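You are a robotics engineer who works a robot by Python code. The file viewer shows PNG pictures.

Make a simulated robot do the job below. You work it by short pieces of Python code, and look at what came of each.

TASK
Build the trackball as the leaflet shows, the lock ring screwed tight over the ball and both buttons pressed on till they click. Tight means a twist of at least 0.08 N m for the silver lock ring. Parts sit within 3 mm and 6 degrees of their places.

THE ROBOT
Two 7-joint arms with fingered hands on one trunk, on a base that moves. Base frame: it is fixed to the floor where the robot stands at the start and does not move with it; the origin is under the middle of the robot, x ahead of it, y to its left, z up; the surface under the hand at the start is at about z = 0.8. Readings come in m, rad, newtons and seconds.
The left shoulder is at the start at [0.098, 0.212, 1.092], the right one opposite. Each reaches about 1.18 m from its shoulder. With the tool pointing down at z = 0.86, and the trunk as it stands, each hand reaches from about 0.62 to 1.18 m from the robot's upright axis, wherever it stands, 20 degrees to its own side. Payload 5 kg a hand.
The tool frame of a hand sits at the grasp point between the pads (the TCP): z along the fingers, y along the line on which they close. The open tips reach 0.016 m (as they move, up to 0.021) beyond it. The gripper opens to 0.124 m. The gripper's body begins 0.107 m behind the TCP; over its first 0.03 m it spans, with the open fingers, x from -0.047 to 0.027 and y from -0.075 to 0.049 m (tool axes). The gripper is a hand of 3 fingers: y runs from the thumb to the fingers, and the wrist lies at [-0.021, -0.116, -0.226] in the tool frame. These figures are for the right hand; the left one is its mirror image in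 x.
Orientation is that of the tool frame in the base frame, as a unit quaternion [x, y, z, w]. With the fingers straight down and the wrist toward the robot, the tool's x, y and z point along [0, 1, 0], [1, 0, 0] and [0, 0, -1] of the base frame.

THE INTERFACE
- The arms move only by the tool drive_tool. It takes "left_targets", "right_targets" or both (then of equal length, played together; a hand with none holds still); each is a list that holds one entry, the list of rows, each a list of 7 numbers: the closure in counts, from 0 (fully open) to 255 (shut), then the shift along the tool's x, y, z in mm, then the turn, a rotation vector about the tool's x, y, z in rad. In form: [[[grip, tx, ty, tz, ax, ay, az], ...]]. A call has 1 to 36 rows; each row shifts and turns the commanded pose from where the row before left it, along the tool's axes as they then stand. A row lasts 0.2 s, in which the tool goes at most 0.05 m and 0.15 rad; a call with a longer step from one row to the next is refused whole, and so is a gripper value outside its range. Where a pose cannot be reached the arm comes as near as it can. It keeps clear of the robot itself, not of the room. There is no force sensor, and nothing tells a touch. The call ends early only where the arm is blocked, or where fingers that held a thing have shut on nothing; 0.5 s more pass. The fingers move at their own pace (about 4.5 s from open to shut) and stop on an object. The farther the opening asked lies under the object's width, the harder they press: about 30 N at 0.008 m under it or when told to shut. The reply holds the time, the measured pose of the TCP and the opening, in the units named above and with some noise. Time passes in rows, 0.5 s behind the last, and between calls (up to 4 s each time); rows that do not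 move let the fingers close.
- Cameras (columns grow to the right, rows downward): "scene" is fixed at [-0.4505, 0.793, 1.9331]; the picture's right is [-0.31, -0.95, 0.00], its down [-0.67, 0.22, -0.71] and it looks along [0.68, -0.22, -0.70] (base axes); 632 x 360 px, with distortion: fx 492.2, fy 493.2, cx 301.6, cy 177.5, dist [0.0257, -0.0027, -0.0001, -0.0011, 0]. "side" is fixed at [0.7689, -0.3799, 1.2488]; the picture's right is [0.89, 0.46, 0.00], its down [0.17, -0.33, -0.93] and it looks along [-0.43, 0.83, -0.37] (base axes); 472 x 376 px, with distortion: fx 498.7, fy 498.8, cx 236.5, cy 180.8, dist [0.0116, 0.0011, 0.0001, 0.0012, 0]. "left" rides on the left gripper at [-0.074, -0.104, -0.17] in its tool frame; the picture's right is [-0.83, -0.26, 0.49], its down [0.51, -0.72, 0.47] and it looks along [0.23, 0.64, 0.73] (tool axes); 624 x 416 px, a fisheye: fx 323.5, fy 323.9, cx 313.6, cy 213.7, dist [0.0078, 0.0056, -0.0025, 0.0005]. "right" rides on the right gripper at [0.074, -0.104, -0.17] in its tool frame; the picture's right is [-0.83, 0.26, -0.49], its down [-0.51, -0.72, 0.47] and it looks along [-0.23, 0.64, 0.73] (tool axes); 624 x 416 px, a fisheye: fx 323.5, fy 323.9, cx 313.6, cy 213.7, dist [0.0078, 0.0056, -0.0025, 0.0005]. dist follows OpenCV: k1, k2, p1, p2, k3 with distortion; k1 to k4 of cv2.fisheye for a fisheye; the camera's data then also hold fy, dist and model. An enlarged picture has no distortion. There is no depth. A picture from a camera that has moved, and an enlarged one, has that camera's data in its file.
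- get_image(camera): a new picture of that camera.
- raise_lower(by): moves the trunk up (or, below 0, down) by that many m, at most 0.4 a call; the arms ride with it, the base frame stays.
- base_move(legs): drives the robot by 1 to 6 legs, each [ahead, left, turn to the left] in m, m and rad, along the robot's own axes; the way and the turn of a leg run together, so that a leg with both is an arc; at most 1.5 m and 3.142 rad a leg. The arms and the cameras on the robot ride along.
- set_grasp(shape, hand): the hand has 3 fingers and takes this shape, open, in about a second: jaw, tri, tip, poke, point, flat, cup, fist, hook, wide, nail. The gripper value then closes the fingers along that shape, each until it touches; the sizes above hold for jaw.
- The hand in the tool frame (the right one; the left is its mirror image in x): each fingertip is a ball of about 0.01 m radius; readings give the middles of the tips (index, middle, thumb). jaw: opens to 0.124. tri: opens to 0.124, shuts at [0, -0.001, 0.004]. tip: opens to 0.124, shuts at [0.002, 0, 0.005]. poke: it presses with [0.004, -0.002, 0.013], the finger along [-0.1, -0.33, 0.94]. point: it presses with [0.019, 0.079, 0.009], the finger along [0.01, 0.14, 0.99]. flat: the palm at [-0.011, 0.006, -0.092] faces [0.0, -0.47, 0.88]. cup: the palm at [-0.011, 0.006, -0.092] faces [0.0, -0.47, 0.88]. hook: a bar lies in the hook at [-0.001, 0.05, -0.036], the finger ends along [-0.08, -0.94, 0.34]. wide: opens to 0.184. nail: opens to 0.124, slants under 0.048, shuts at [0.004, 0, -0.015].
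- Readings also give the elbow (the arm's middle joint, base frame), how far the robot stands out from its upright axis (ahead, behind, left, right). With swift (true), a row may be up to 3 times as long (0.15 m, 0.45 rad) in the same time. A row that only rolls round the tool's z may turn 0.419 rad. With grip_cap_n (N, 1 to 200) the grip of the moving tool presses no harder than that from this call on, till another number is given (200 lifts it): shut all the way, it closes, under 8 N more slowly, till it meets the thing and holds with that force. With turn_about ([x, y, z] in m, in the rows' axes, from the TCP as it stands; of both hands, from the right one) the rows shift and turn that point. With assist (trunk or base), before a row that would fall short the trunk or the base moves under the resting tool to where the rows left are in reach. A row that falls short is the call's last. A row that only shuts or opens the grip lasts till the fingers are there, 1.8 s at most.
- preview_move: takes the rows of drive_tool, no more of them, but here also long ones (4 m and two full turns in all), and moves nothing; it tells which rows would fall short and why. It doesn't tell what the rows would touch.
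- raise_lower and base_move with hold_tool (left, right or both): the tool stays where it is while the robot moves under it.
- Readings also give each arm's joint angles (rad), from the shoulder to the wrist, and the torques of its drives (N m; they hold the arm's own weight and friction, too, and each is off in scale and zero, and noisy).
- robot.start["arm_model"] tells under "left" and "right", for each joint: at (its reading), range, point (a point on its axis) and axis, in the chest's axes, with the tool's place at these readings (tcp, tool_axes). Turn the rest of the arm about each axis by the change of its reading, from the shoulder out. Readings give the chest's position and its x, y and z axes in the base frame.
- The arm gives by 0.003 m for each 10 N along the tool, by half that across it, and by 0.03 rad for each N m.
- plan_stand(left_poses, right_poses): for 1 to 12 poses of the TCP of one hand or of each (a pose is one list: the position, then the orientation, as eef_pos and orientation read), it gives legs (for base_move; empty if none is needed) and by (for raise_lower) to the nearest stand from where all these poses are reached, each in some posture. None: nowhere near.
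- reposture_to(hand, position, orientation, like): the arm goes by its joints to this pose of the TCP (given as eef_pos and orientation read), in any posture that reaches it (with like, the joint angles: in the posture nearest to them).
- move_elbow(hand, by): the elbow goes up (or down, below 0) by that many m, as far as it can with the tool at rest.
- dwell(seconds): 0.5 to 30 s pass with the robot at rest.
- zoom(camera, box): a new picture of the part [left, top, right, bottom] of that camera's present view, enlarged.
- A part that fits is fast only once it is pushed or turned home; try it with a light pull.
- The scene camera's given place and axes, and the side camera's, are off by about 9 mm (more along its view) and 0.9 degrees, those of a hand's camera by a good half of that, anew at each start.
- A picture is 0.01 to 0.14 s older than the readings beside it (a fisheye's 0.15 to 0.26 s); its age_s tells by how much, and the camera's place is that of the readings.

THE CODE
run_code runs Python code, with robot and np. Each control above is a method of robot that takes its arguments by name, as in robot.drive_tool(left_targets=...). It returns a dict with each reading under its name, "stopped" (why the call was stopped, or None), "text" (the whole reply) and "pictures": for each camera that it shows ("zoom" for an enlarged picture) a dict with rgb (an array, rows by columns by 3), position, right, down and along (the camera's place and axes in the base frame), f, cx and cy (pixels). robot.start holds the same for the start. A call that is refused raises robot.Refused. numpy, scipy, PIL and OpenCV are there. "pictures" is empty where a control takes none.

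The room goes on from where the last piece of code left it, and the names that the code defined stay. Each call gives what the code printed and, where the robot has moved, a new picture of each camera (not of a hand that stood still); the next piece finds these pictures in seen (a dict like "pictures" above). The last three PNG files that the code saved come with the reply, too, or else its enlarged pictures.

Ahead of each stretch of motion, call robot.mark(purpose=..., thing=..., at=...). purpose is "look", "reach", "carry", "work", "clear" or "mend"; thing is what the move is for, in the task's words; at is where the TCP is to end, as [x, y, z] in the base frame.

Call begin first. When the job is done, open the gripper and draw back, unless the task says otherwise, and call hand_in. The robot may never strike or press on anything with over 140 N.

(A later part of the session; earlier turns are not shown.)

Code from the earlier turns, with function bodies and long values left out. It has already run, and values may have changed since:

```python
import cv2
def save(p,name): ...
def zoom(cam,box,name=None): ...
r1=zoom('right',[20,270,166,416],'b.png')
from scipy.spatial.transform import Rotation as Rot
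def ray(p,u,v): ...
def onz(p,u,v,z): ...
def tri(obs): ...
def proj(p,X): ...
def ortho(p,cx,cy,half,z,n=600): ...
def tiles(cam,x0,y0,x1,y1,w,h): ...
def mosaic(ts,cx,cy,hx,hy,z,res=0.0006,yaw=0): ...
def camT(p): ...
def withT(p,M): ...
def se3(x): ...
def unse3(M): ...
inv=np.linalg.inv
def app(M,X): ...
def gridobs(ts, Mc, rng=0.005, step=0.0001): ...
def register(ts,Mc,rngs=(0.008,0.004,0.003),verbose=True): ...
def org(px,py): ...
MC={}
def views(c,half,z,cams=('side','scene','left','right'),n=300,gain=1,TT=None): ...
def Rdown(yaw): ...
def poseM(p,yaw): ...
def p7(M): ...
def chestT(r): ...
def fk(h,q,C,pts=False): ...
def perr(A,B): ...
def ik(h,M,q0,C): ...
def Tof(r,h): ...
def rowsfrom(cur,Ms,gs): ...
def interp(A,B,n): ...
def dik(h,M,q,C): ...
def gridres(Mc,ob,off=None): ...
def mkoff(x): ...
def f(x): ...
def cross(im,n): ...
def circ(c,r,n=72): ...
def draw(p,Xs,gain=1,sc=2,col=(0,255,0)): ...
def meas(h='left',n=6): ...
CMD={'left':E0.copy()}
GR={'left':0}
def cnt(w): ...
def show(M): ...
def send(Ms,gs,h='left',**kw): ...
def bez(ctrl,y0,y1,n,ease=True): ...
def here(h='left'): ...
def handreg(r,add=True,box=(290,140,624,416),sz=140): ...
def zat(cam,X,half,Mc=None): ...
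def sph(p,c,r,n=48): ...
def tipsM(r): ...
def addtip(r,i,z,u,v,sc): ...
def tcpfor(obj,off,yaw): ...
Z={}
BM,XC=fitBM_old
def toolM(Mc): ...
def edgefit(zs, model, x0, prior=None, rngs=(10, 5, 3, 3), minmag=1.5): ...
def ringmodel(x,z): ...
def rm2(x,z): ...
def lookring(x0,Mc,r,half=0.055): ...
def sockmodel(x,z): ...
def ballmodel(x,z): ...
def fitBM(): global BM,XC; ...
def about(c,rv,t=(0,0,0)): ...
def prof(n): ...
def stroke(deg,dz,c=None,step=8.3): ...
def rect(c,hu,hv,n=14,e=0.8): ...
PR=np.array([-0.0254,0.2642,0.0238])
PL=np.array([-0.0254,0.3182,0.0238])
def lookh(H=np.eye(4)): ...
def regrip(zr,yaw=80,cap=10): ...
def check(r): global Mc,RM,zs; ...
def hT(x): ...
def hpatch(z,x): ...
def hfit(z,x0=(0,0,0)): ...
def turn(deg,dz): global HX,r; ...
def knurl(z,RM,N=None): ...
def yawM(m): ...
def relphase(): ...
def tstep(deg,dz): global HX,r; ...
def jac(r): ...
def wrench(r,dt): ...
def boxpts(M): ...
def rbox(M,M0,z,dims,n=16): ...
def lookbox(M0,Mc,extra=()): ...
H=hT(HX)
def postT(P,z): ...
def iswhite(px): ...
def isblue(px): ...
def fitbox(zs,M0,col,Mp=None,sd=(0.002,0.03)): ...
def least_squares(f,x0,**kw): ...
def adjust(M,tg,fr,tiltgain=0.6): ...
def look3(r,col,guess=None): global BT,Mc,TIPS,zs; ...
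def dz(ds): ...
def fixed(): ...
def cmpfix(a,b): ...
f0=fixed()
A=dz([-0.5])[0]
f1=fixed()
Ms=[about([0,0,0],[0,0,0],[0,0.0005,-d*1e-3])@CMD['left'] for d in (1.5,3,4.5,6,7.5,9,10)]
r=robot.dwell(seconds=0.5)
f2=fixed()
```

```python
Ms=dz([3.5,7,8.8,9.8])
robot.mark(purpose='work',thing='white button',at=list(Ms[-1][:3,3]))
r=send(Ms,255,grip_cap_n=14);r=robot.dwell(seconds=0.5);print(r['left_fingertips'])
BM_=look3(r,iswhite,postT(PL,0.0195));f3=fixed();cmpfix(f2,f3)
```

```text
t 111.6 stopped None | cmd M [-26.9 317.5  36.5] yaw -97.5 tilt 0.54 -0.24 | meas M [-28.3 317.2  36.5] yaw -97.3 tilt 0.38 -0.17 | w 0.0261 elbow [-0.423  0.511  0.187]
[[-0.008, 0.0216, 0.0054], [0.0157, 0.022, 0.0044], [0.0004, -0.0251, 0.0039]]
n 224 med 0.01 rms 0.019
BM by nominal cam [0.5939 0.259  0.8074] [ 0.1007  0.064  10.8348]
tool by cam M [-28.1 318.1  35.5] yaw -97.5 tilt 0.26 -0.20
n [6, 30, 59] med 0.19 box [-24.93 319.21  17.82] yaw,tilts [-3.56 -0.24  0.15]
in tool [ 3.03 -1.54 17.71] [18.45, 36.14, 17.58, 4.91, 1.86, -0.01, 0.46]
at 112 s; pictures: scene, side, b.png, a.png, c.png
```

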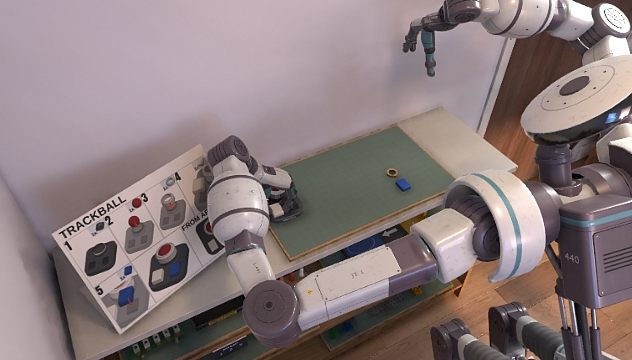

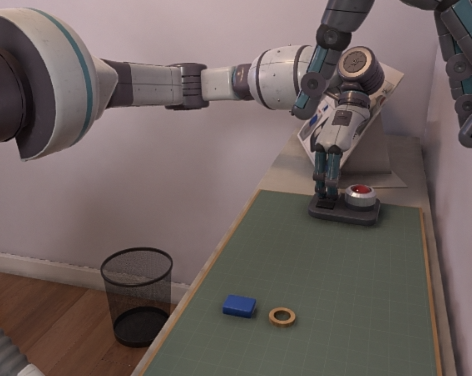

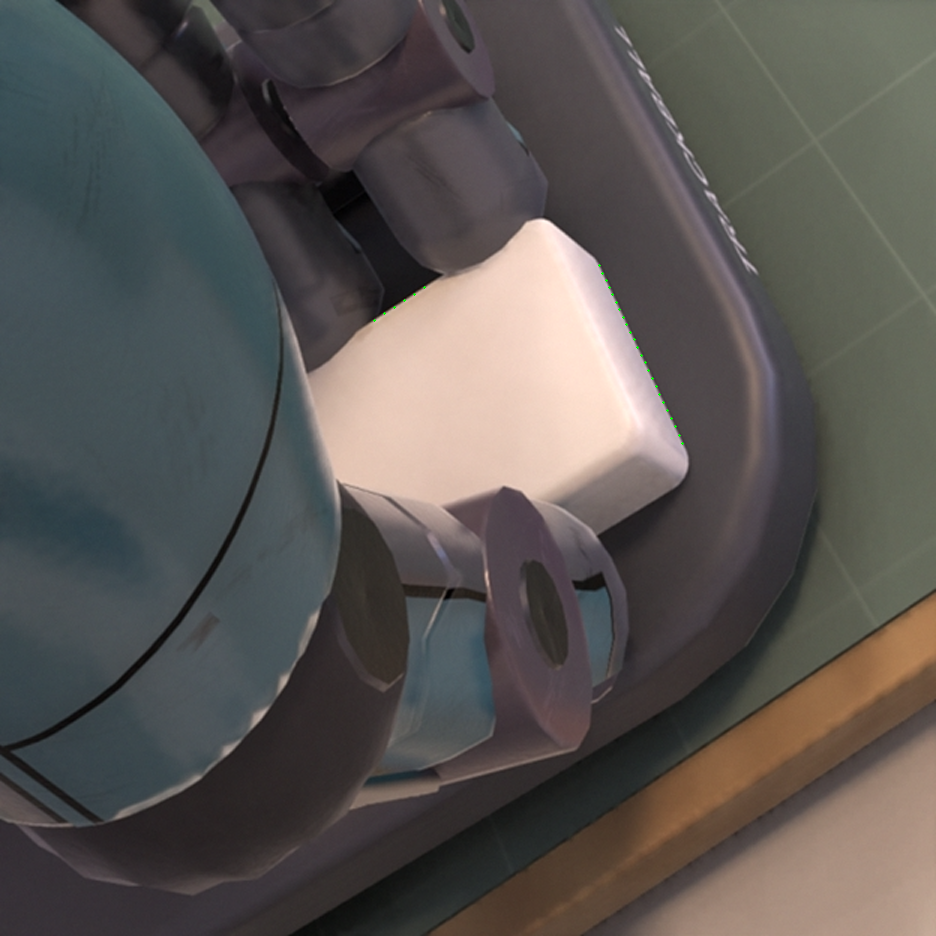

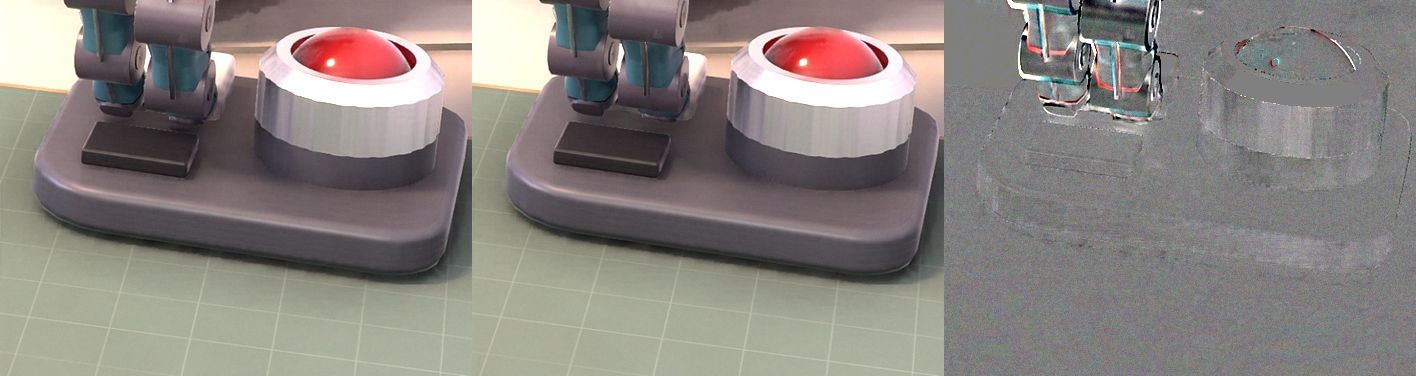

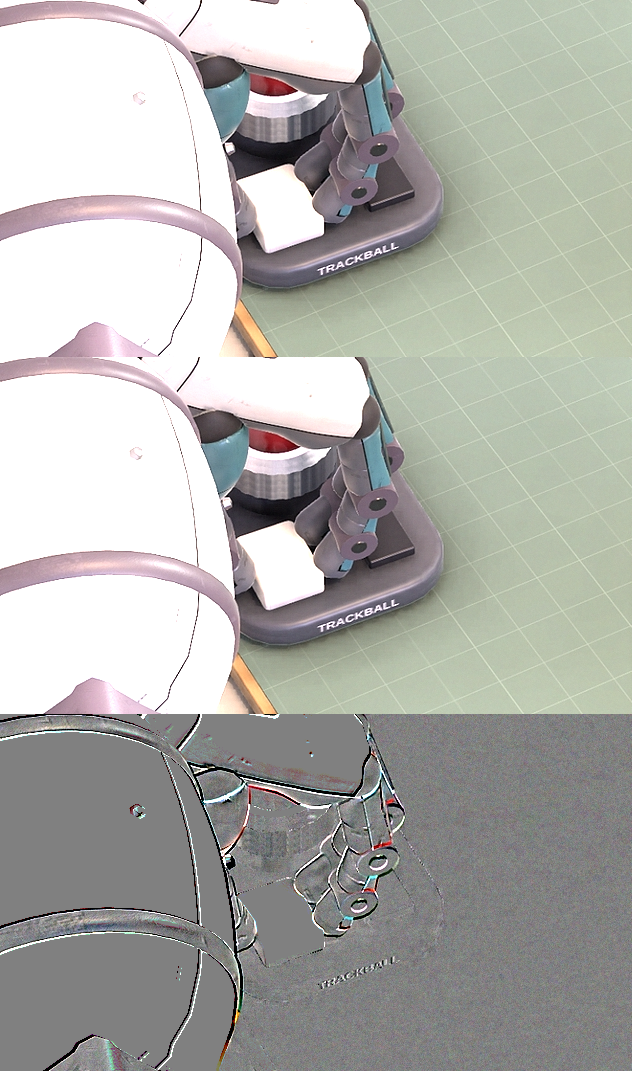

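```python
Ms=dz([0.8,1.5])
r=send(Ms,255);r=robot.dwell(seconds=0.5);print(r['left_fingertips'])
BM_=look3(r,iswhite,postT(PL,0.019));f3=fixed();cmpfix(f2,f3);print(wrench(r,np.array(r['left_joint torques'])-[17,35.8,17.1,6.1,1.58,-0.3,0.62])[0])
```

```text
t 113.3 stopped None | cmd M [-26.9 317.5  38. ] yaw -97.5 tilt 0.54 -0.24 | meas M [-27.4 317.5  40. ] yaw -97.3 tilt 0.38 -0.17 | w 0.0255 elbow [-0.422  0.513  0.192]
[[-0.0078, 0.0232, 0.0047], [0.0163, 0.0218, 0.0039], [0.0008, -0.0248, 0.0045]]
n 227 med 0.011 rms 0.02
BM by nominal cam [0.5957 0.2595 0.8074] [ 0.0359  0.1544 11.1145]
tool by cam M [-28.2 317.7  38. ] yaw -97.5 tilt 0.27 -0.16
n [5, 31, 64] med 0.22 box [-24.63 318.71  19.95] yaw,tilts [-3.59  0.3   1.15]
in tool [ 3.46 -1.5  18.06] [17.34, 35.62, 18.05, 7.04, 2.09, -0.36, 0.67]
[-4.3824 -1.7734  1.8141  0.122  -0.869   0.4219]
at 114 s; pictures: scene, side, b.png, a.png, c.png
```

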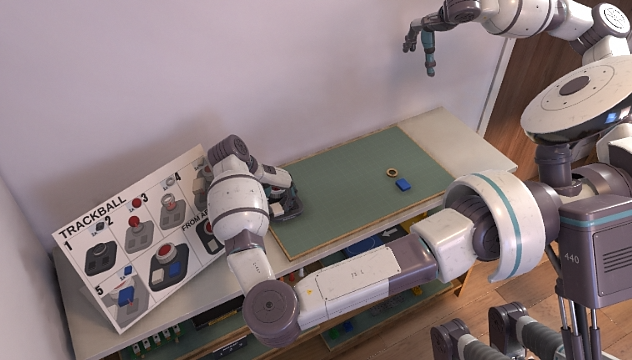

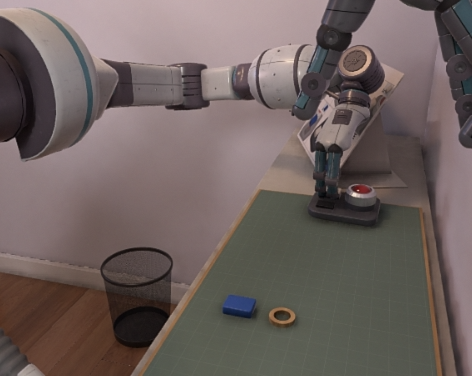

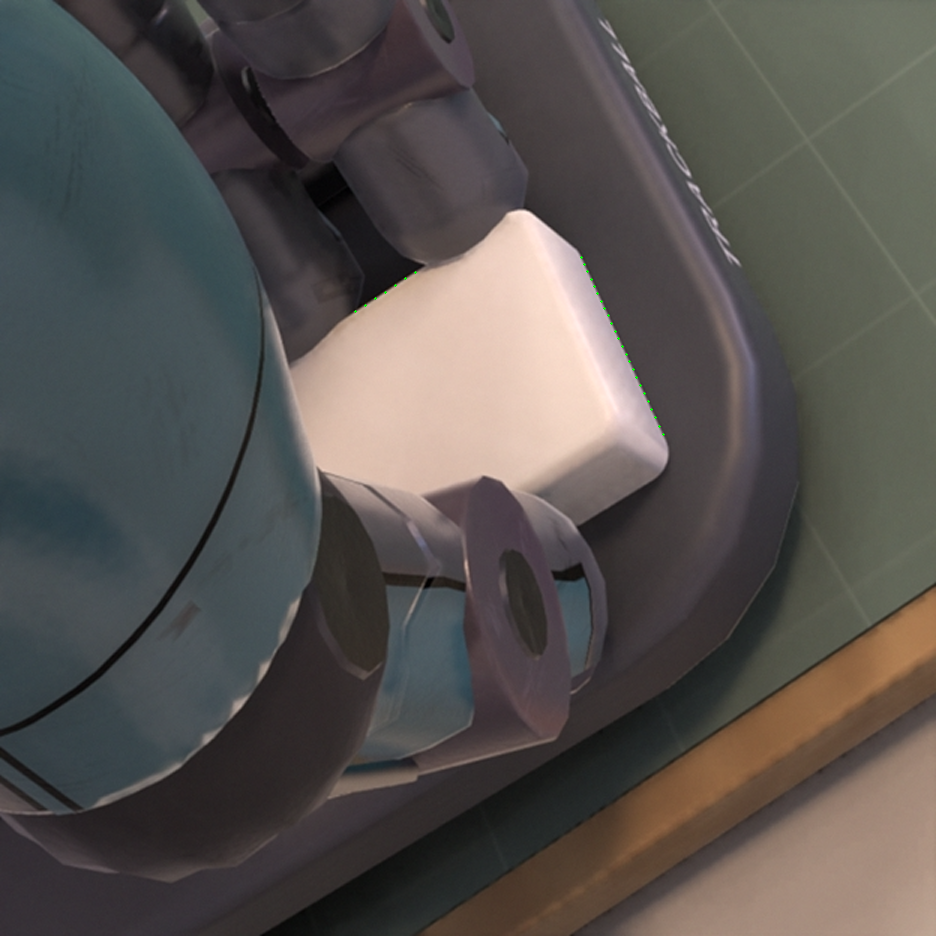

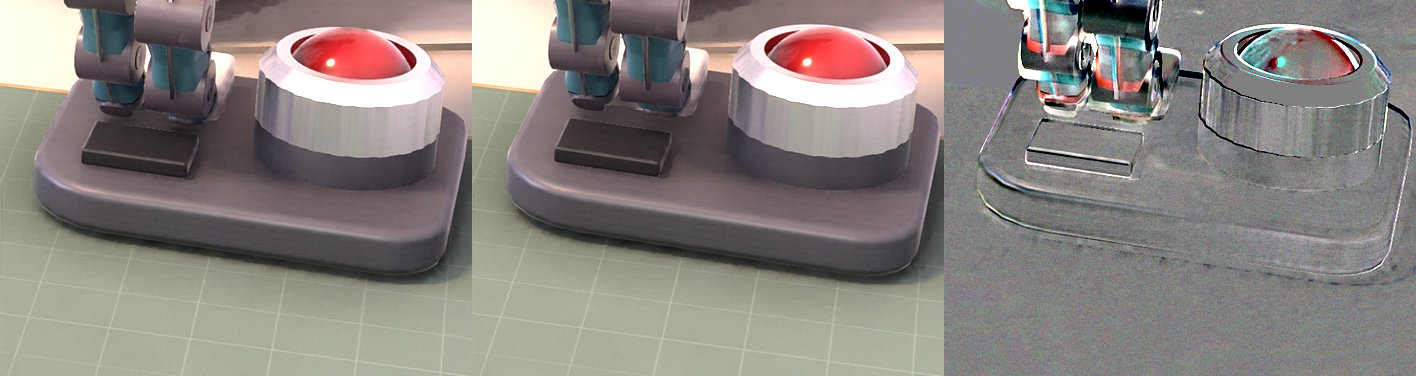

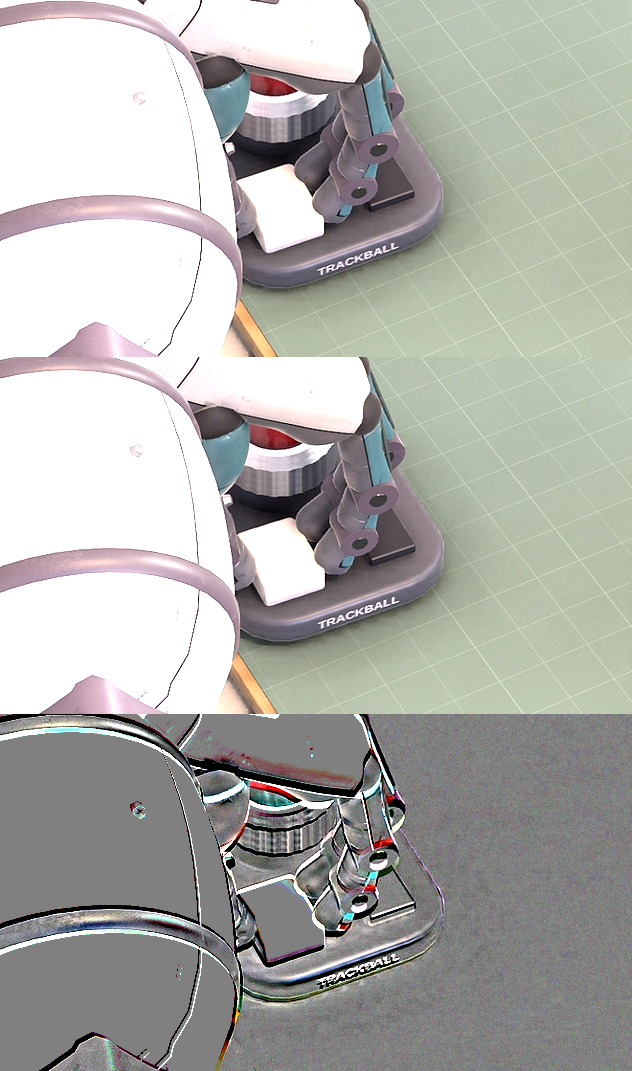

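```python
TIPS=None
UM=se3([-0.106,-0.0863,0,0,0,np.radians(-0.5)])
UM=fitbox([zat(k,UM[:3,3],0.05) for k in ('side','scene')]+[withT(r1,MC['right'])],UM,isblue)
uy=Rot.from_matrix(UM[:3,:3]).as_euler('zyx',degrees=True)[0]-90
uoff=np.array([0.003,-0.0015,0.0173]);g=tcpfor([*UM[:2,3],0],uoff,uy);h=g+[0,0,0.018]
print(robot.preview_move(left_targets=[rowsfrom(CMD['left'],[poseM(h+[0,0,0.04],uy),poseM(g,uy)],[160]*2)])['text'])
Ms=dz([-1.8,-3.3])
robot.mark(purpose='clear',thing='white button',at=list(Ms[-1][:3,3]))
r=send(Ms+[Ms[-1]],[255,255,cnt(0.044)])
p,y=here()
robot.mark(purpose='reach',thing='blue button',at=list(app(BM,g)))
Ms=bez([p,p+[0,0,0.04],p+[0,0,0.06],h+[0,0,0.07],h+[0,0,0.03],h],y,uy,16)
print(np.array([(inv(BM)@m)[:3,3] for m in Ms])[:5])
r=send(Ms,cnt(0.044))
r=robot.dwell(seconds=0.5);print(r['clock'],show(Tof(r,'left')),r['left_fingertips'])
Mc,ts=handreg(r)
for cam,n,m,sc in [('side','b',None,2),('left','c',Mc,1.5)]:
    z=Z[cam]=zat(cam,UM[:3,3]+[0,0,0.018],0.05,m);save(draw(z,[boxpts(UM)]+[sph(z,t,0.01) for t in app(toolM(Mc),r['left_fingertips'])],1.3,sc),n+'.png')
z=lookh(H)
```

```text
n [83, 92, 98] med 0.31 box [-105.8   -85.92   -0.1 ] yaw,tilts [-0.24 -0.05 -0.36]
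every row is in reach
left fingertips at the last pose, as now bent (base frame): [[0.495, 0.126, 0.825], [0.519, 0.131, 0.826], [0.496, 0.175, 0.826]]
t 116.1 stopped None | cmd M [-26.9 317.5  34.7] yaw -97.5 tilt 0.54 -0.24 | meas M [-28.3 318.9  34. ] yaw -97.4 tilt 0.38 -0.17 | w 0.0431 elbow [-0.421  0.511  0.188]
[[-0.0271  0.3165  0.0467]
 [-0.0293  0.3057  0.0612]
 [-0.0337  0.284   0.0707]
 [-0.0393  0.2564  0.077 ]
 [-0.0457  0.2247  0.0814]]
t 119.7 stopped None | cmd M [-108.8  -87.4   35.3] yaw -90.2 tilt 0.00 -0.00 | meas M [-111.3  -87.1   35.2] yaw -90.6 tilt 0.24 -0.09 | w 0.0431 elbow [-0.226  0.405  0.455]
120.2 M [-111.2  -87.3   35.5] yaw -90.6 tilt 0.13 -0.10 [[-0.0085, 0.0308, 0.005], [0.0159, 0.0323, 0.0045], [0.001, -0.033, 0.004]]
n 108 med 0.021 rms 0.039
BM by nominal cam [0.5954 0.2586 0.806 ] [ 0.0741  0.0986 11.0116]
tool by cam M [-112.4  -86.4   35. ] yaw -90.7 tilt -0.00 -0.21
at 120 s; pictures: scene, left, side, b.png, c.png, a.png
```

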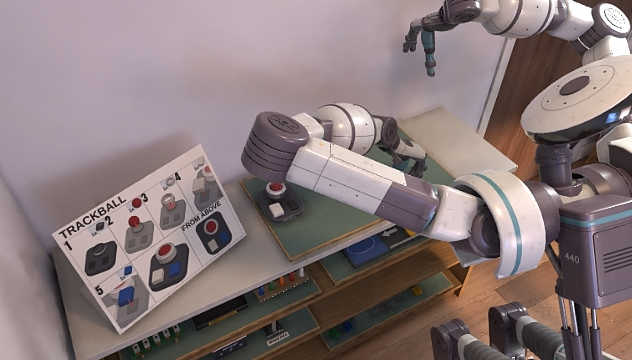

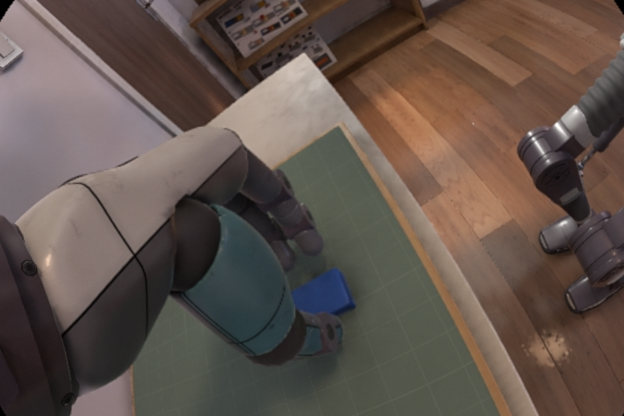

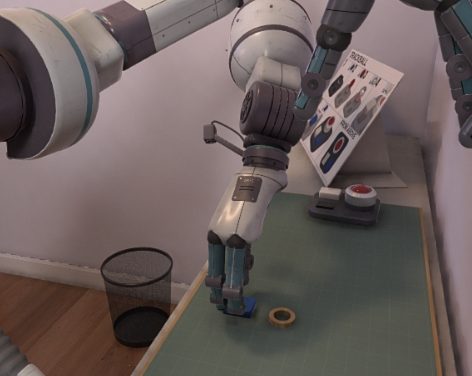

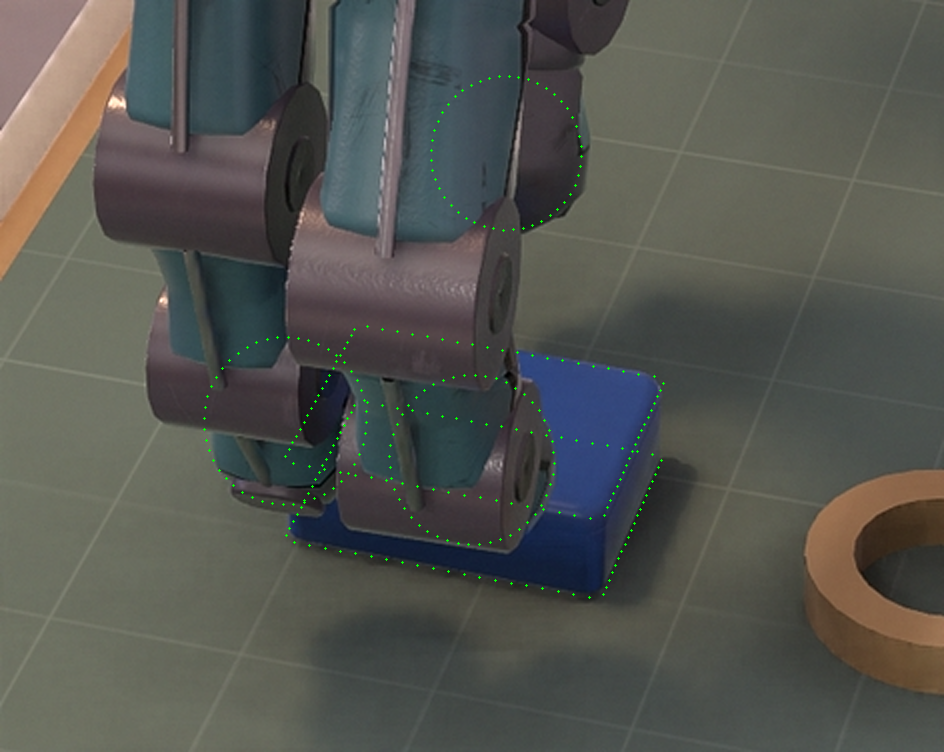

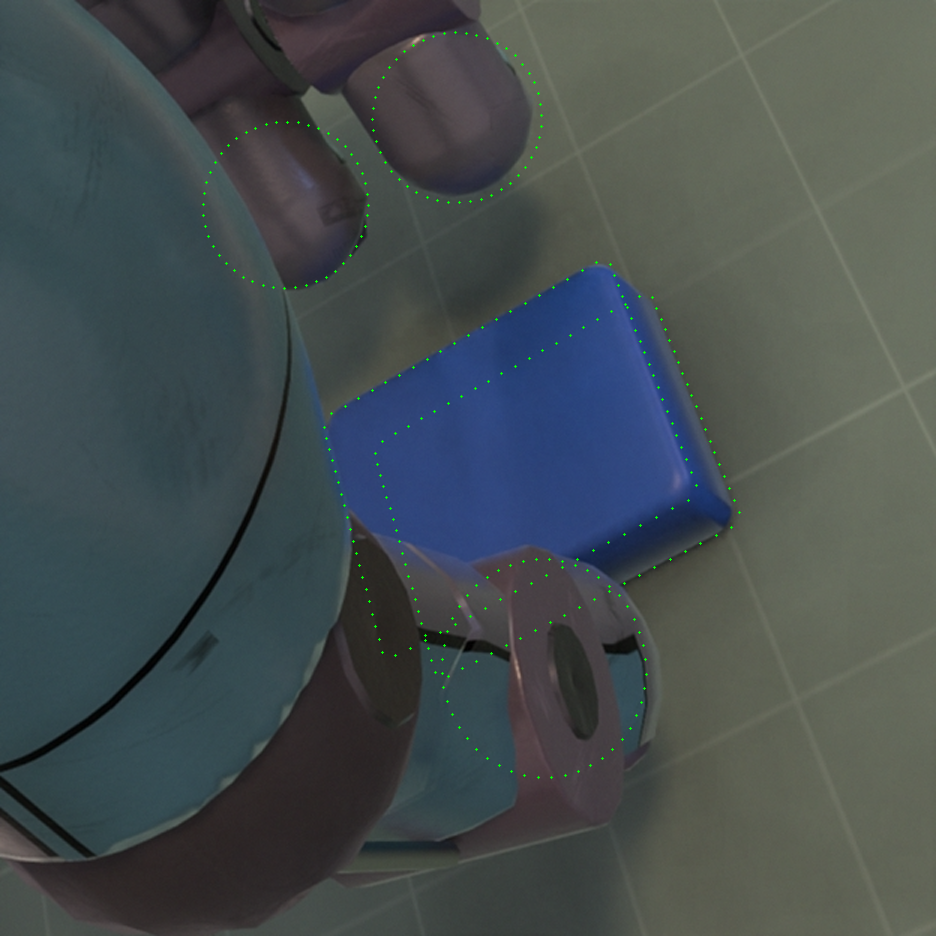

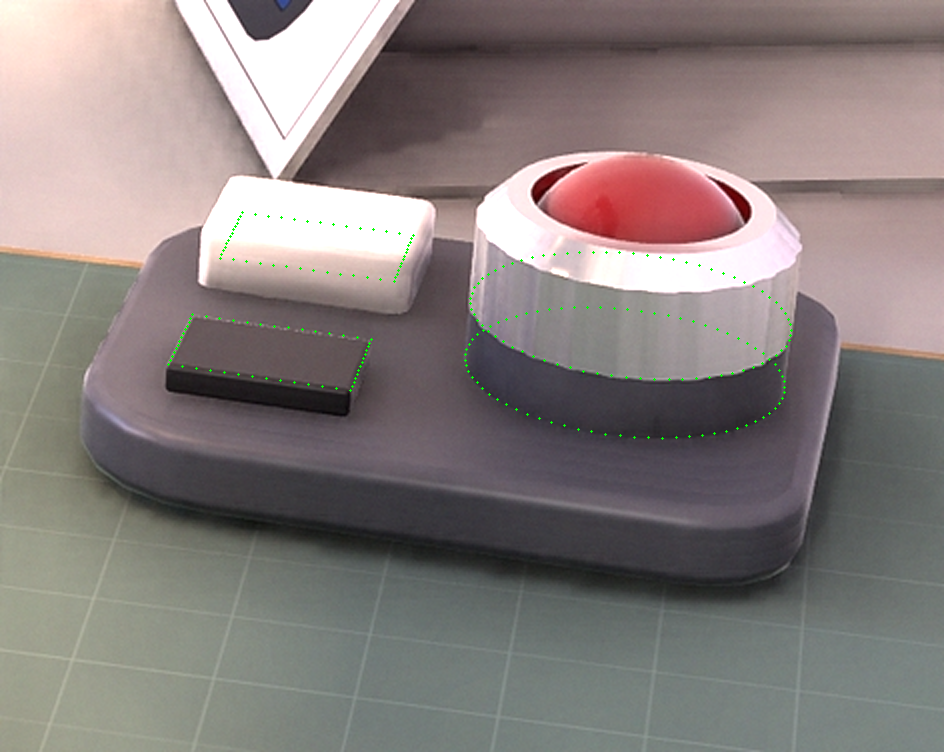

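```python
TIPS=None
zz=[zat(k,postT(PL,0.025)[:3,3],0.06) for k in ('side','scene')]
WF=fitbox(zz,postT(PL,0.018),iswhite);print('right post from white',app(WF,[0,-0.054,0])*1000,'model',postT(PR,0.018)[:3,3]*1000)
p,y=here();gg=p+(g-toolM(Mc)[:3,3])-[0.0005,0,0.0003]
robot.mark(purpose='reach',thing='blue button',at=list(app(BM,g)))
Ms=bez([p,gg+[0,0,0.01],gg],y,uy+0.3,4)
r=send(Ms+[Ms[-1]],[GR['left']]*4+[255],grip_cap_n=6);print(r['left_fingertips'],r['left_joint torques'])
UM2=look3(r,isblue,UM)
```

```text
n [32, 106] med 0.22 box [-24.96 319.21  18.  ] yaw,tilts [-3.56  0.14  0.58]
right post from white [-28.3132 265.3193  17.4615] model [-27.5567 265.6498  18.    ]
t 122.6 stopped None | cmd M [-105.7  -88.4   17.3] yaw -89.9 tilt 0.00 -0.00 | meas M [-108.   -87.8   18. ] yaw -90.1 tilt 0.14 -0.22 | w 0.0308 elbow [-0.217  0.396  0.452]
[[-0.0072, 0.0263, 0.0046], [0.0165, 0.0247, 0.0037], [-0.0002, -0.0234, 0.0032]] [27.18, 13.54, 13.68, 2.56, 0.69, 0.61, 0.64]
n 66 med 0.016 rms 0.031
BM by nominal cam [0.5919 0.2592 0.8066] [ 0.0152  0.0942 11.1306]
tool by cam M [-109.1  -88.4   17.5] yaw -90.2 tilt 0.01 -0.24
n [12, 23, 0] med 0.65 box [-105.77  -88.63    0.59] yaw,tilts [ 4.34  2.76 -0.36]
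in tool [ 3.38  0.12 16.86] [27.18, 13.54, 13.68, 2.56, 0.69, 0.61, 0.64]
at 123 s; pictures: scene, left, side, a.png, b.png, c.png
```

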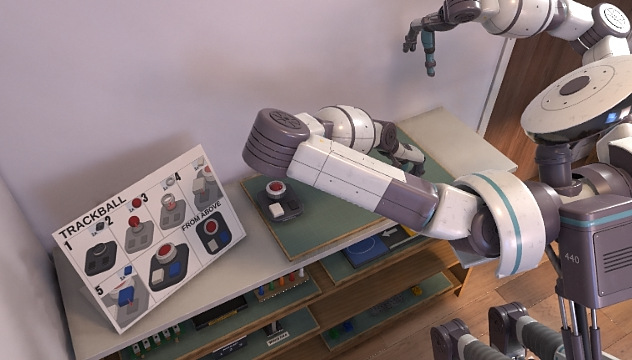

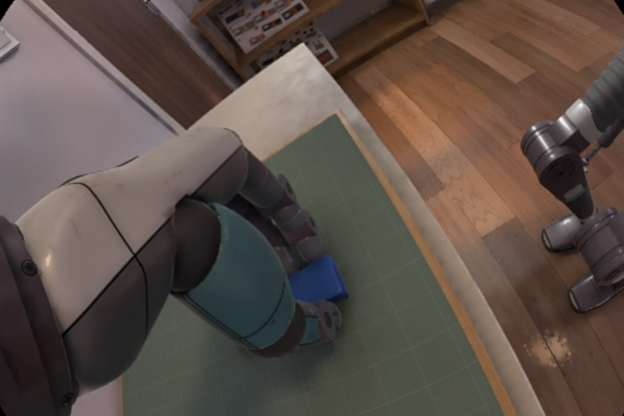

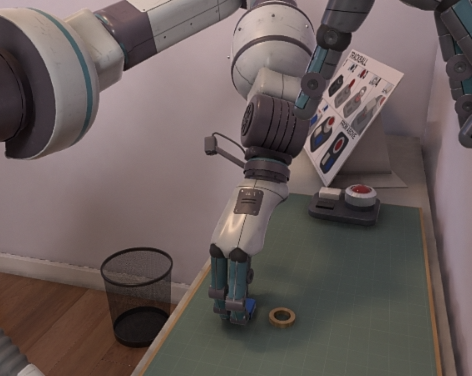

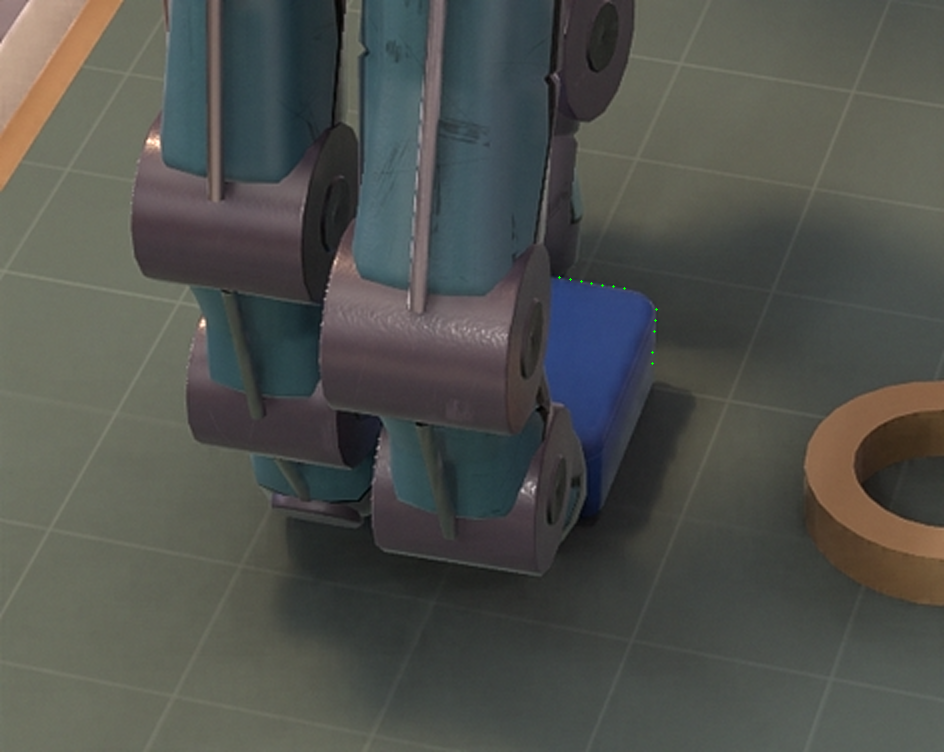

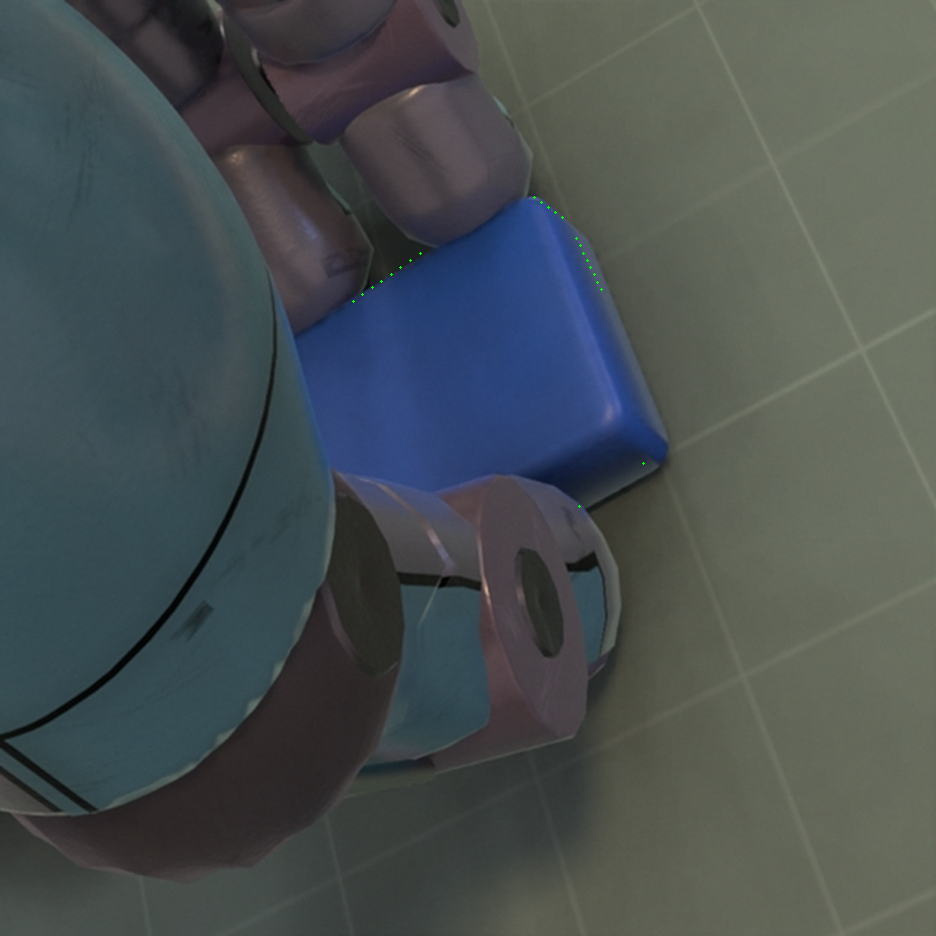

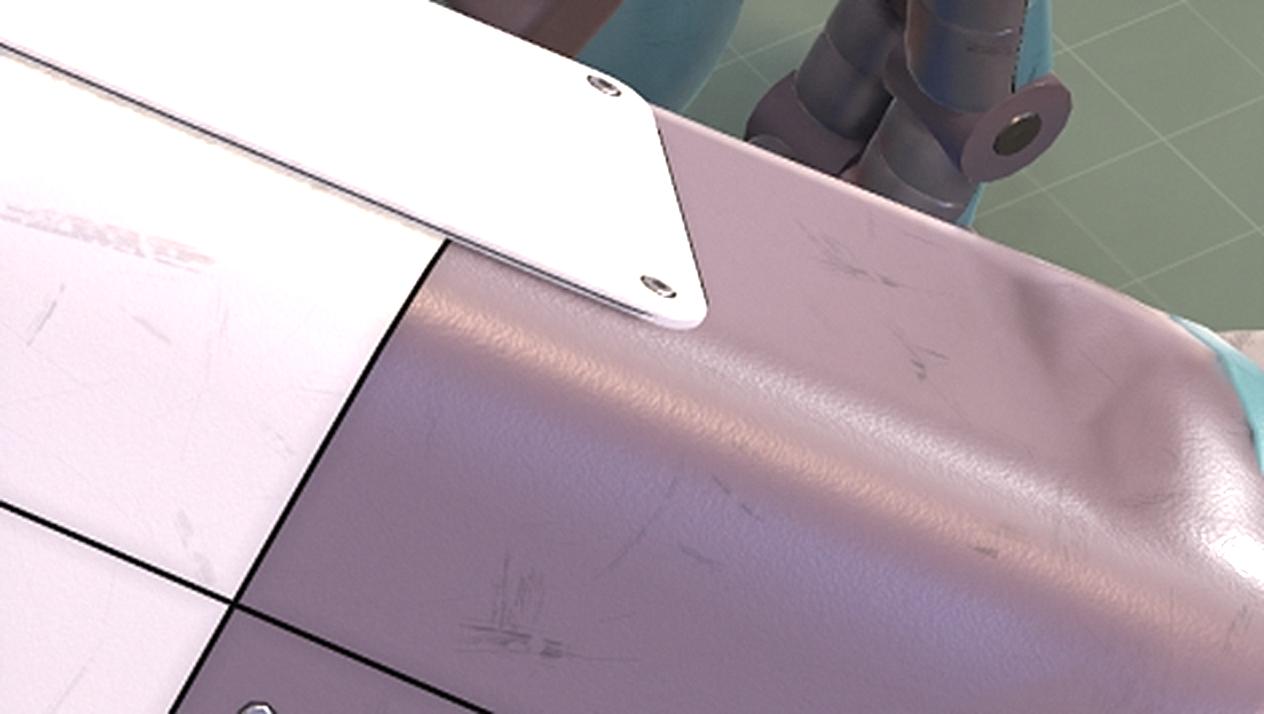

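```python
zz=[zat(k,postT(PR,0.022)[:3,3],0.05) for k in ('side','scene')]
PM=se3([-0.0278,0.2654,0.018,0,0,np.radians(-3.2)])
def orth(z,M,zz_,half=0.025,n=500,gain=3):
    q=withT(z,inv(M)@camT(z));im=np.clip(ortho(q,0,0,half,zz_,n)*float(gain),0,255).astype(np.uint8)
    for X in rect([0,0,0],0.0174,0.0124,e=1)[0]: cv2.circle(im,(int(round(n/2-X[1]*n/2/half)),int(round(n/2-X[0]*n/2/half))),1,(0,255,0),-1)
    return im
save(np.vstack([np.hstack([orth(z,PM,h_) for z in zz]) for h_ in (0.0005,0.0055)]),'a.png')
```

```text
at 123 s; pictures: a.png
```

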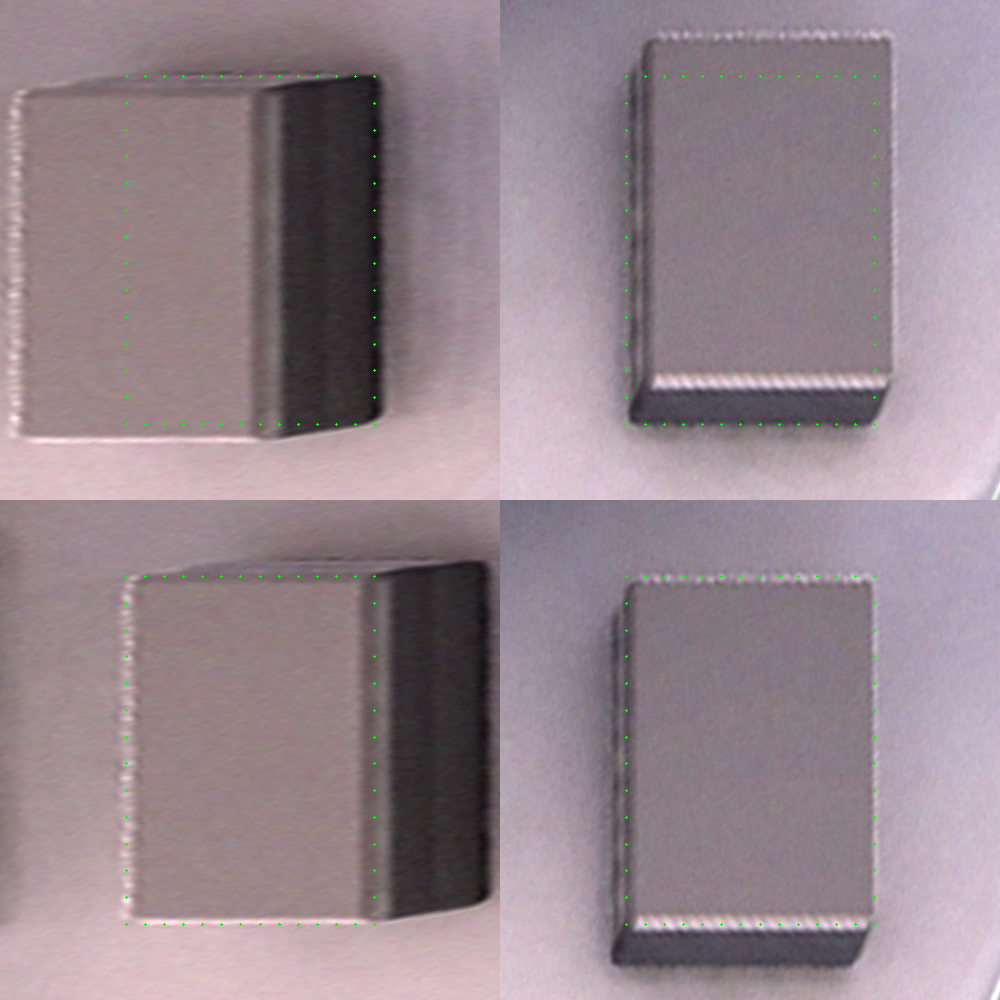

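```python
def PRT(z): return se3([-0.0277,0.2653,z,0,0,np.radians(-3.2)])
BT=inv(toolM(Mc))@se3([-0.1058,-0.0886,0.0003,0,0,np.radians(3.2)])
tg=PRT(0.033)@inv(BT);g=tg[:3,3]+[0.0015,0,0];gy=yawM(tg);print(g,gy)
p,y=here()
robot.mark(purpose='carry',thing='blue button',at=list(app(BM,g-[0,0,0.014])))
Ms=bez([p,p+[0,0,0.04],p+[0,0,0.08],g+[-0.005,0,0.05],g+[0,0,0.03],g],y,gy,17)
print(np.array([(inv(BM)@m)[:3,3] for m in Ms])[-6:])
r=send(Ms,255)
r=robot.dwell(seconds=0.5);print(r['clock'],show(Tof(r,'left')),r['left_fingertips'])
def isblue(px): return (px[...,2]>px[...,0]*1.25+4)&(px[...,2]>px[...,1]*1.25)
UM2=look3(r,isblue)
```

```text
[-0.0295  0.2658  0.0502] -96.57039474595399
[[-0.0478  0.1884  0.0847]
 [-0.0421  0.2143  0.0819]
 [-0.0369  0.2369  0.0776]
 [-0.0326  0.2549  0.0709]
 [-0.0299  0.2648  0.0601]
 [-0.0295  0.2658  0.0502]]
t 126.5 stopped None | cmd M [-29.5 265.8  50.2] yaw -96.6 tilt 0.00 -0.00 | meas M [-31.7 265.5  49. ] yaw -96.5 tilt 0.02 -0.11 | w 0.0304 elbow [-0.414  0.515  0.2  ]
127.0 M [-31.6 265.3  49.4] yaw -96.5 tilt -0.10 -0.13 [[-0.0072, 0.0263, 0.0046], [0.0148, 0.0252, 0.0039], [-0.0014, -0.0238, 0.003]]
n 269 med 0.01 rms 0.02
BM by nominal cam [0.5948 0.2588 0.8062] [ 0.055   0.1302 10.9463]
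tool by cam M [-31.1 265.5  49.4] yaw -96.6 tilt -0.09 -0.12
n [12, 33, 49] med 0.24 box [-28.1  264.81  32.31] yaw,tilts [-4.68 -0.85 -0.01]
in tool [ 2.99  0.29 17.12] [17.48, 33.46, 18.19, 5.71, 1.55, -0.17, 0.61]
at 127 s; pictures: scene, left, side, a.png, b.png, c.png
```

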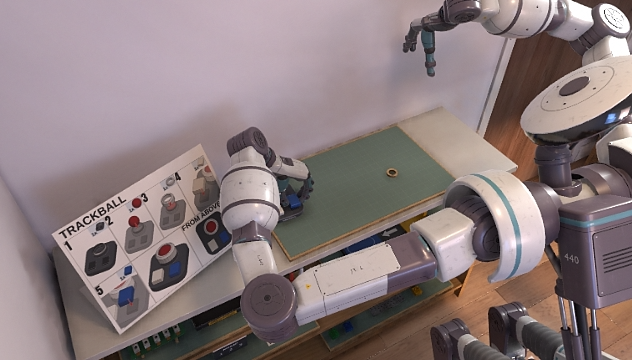

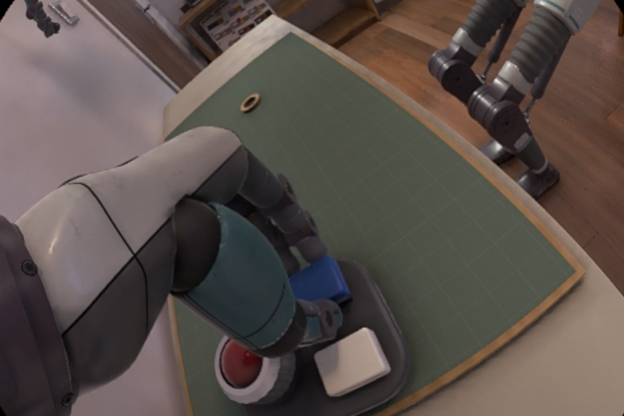

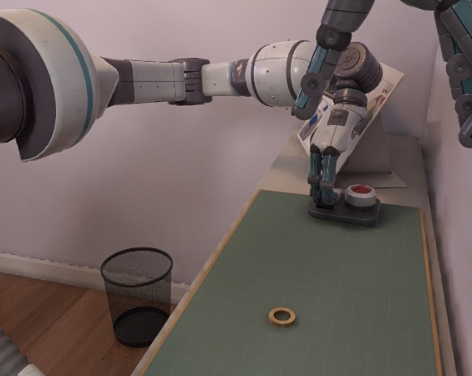

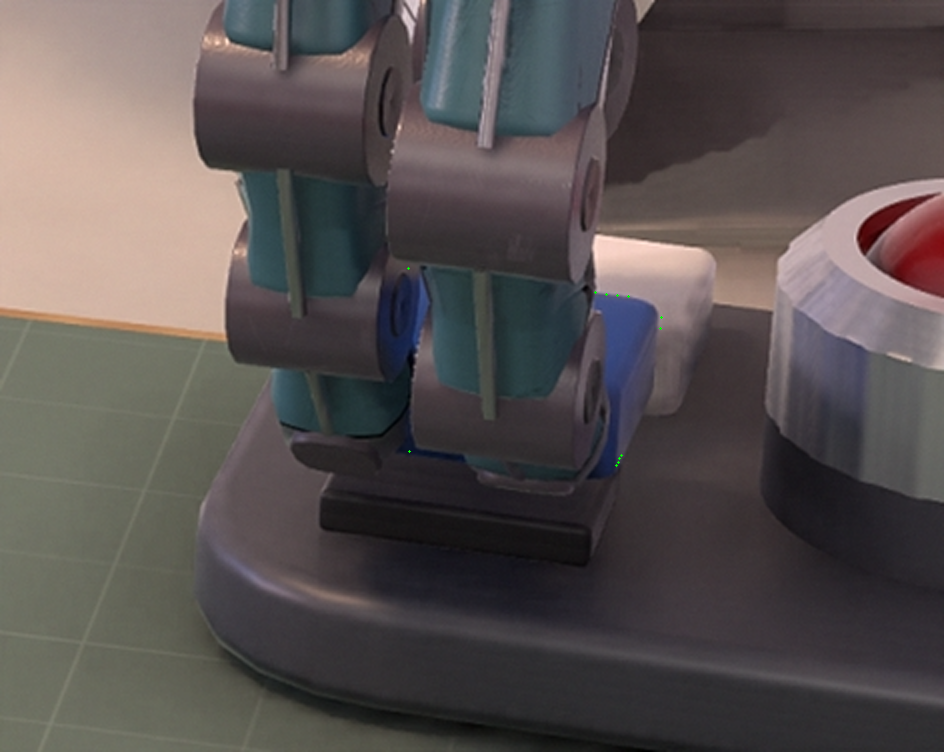

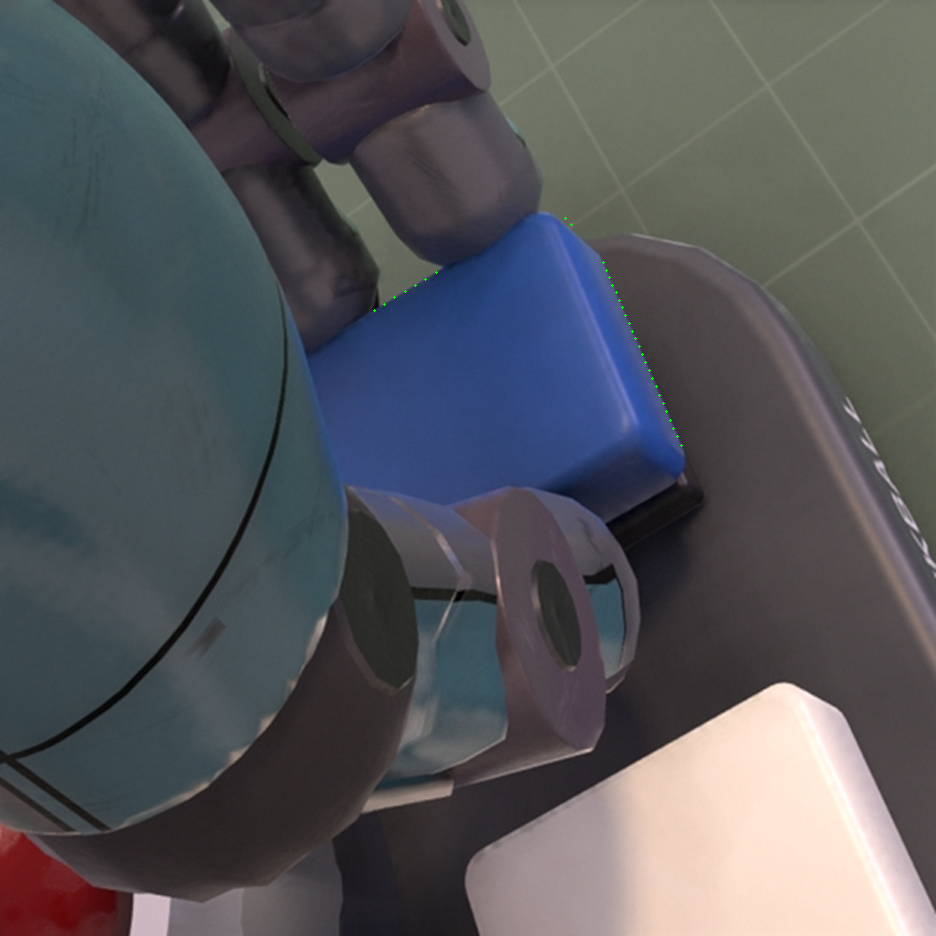

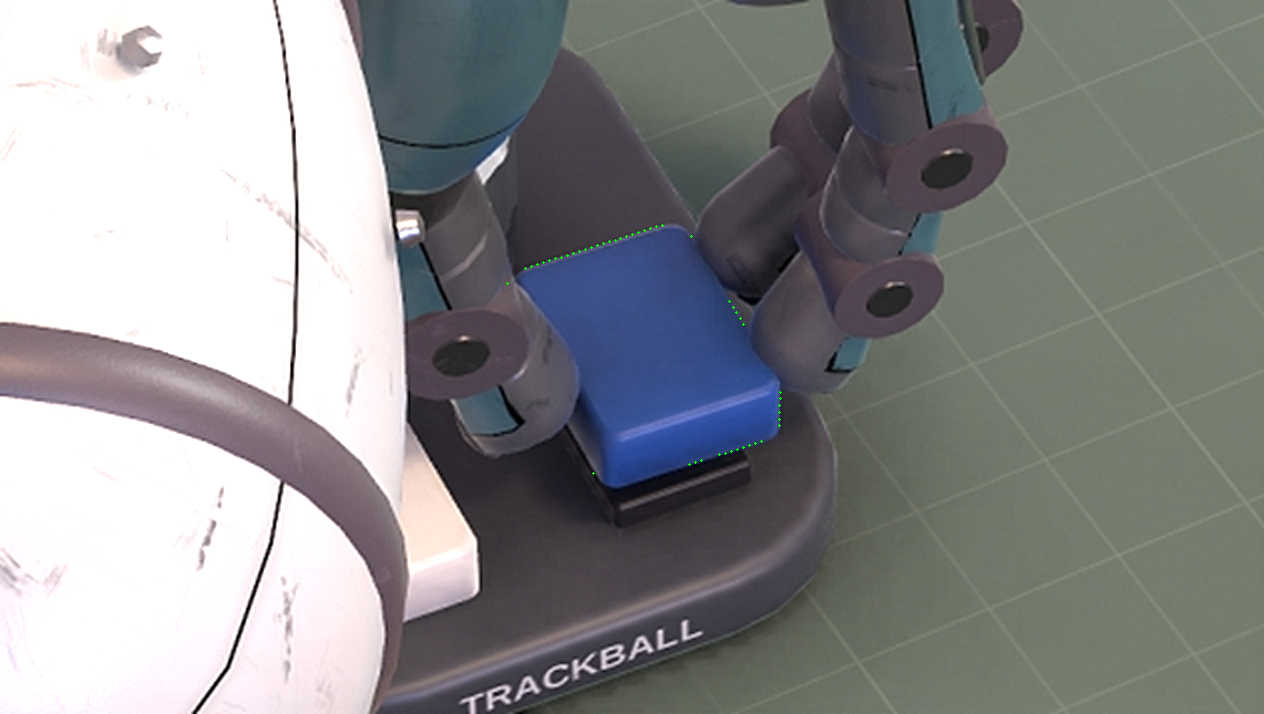

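```python
tq0=np.array(r['left_joint torques'])
tg=PRT(0.0208);tg[:2,3]-=[0.0004,0.0001]
Ms=adjust(UM2,tg,[(0.5,0.25),(1,0.5),(1,0.68),(1,0.85),(1,1)],0.4)
robot.mark(purpose='carry',thing='blue button',at=list(Ms[-1][:3,3]))
r=send(Ms,255);r=robot.dwell(seconds=0.5)
UM2=look3(r,isblue)
```

```text
t 128.3 stopped None | cmd M [-29.4 266.2  38.7] yaw -95.1 tilt 0.34 -0.00 | meas M [-31.4 266.1  39. ] yaw -95.3 tilt 0.24 -0.08 | w 0.0302 elbow [-0.414  0.512  0.196]
n 267 med 0.012 rms 0.021
BM by nominal cam [0.5959 0.2584 0.8078] [ 0.032   0.1649 11.0671]
tool by cam M [-31.4 266.1  38.7] yaw -95.3 tilt 0.11 -0.03
n [12, 31, 64] med 0.18 box [-27.8  265.32  21.54] yaw,tilts [-4.19 -1.18  0.62]
in tool [ 3.69  0.46 17.16] [17.28, 33.57, 16.68, 5.07, 1.55, -0.29, 0.62]
at 129 s; pictures: scene, left, side, a.png, b.png, c.png
```

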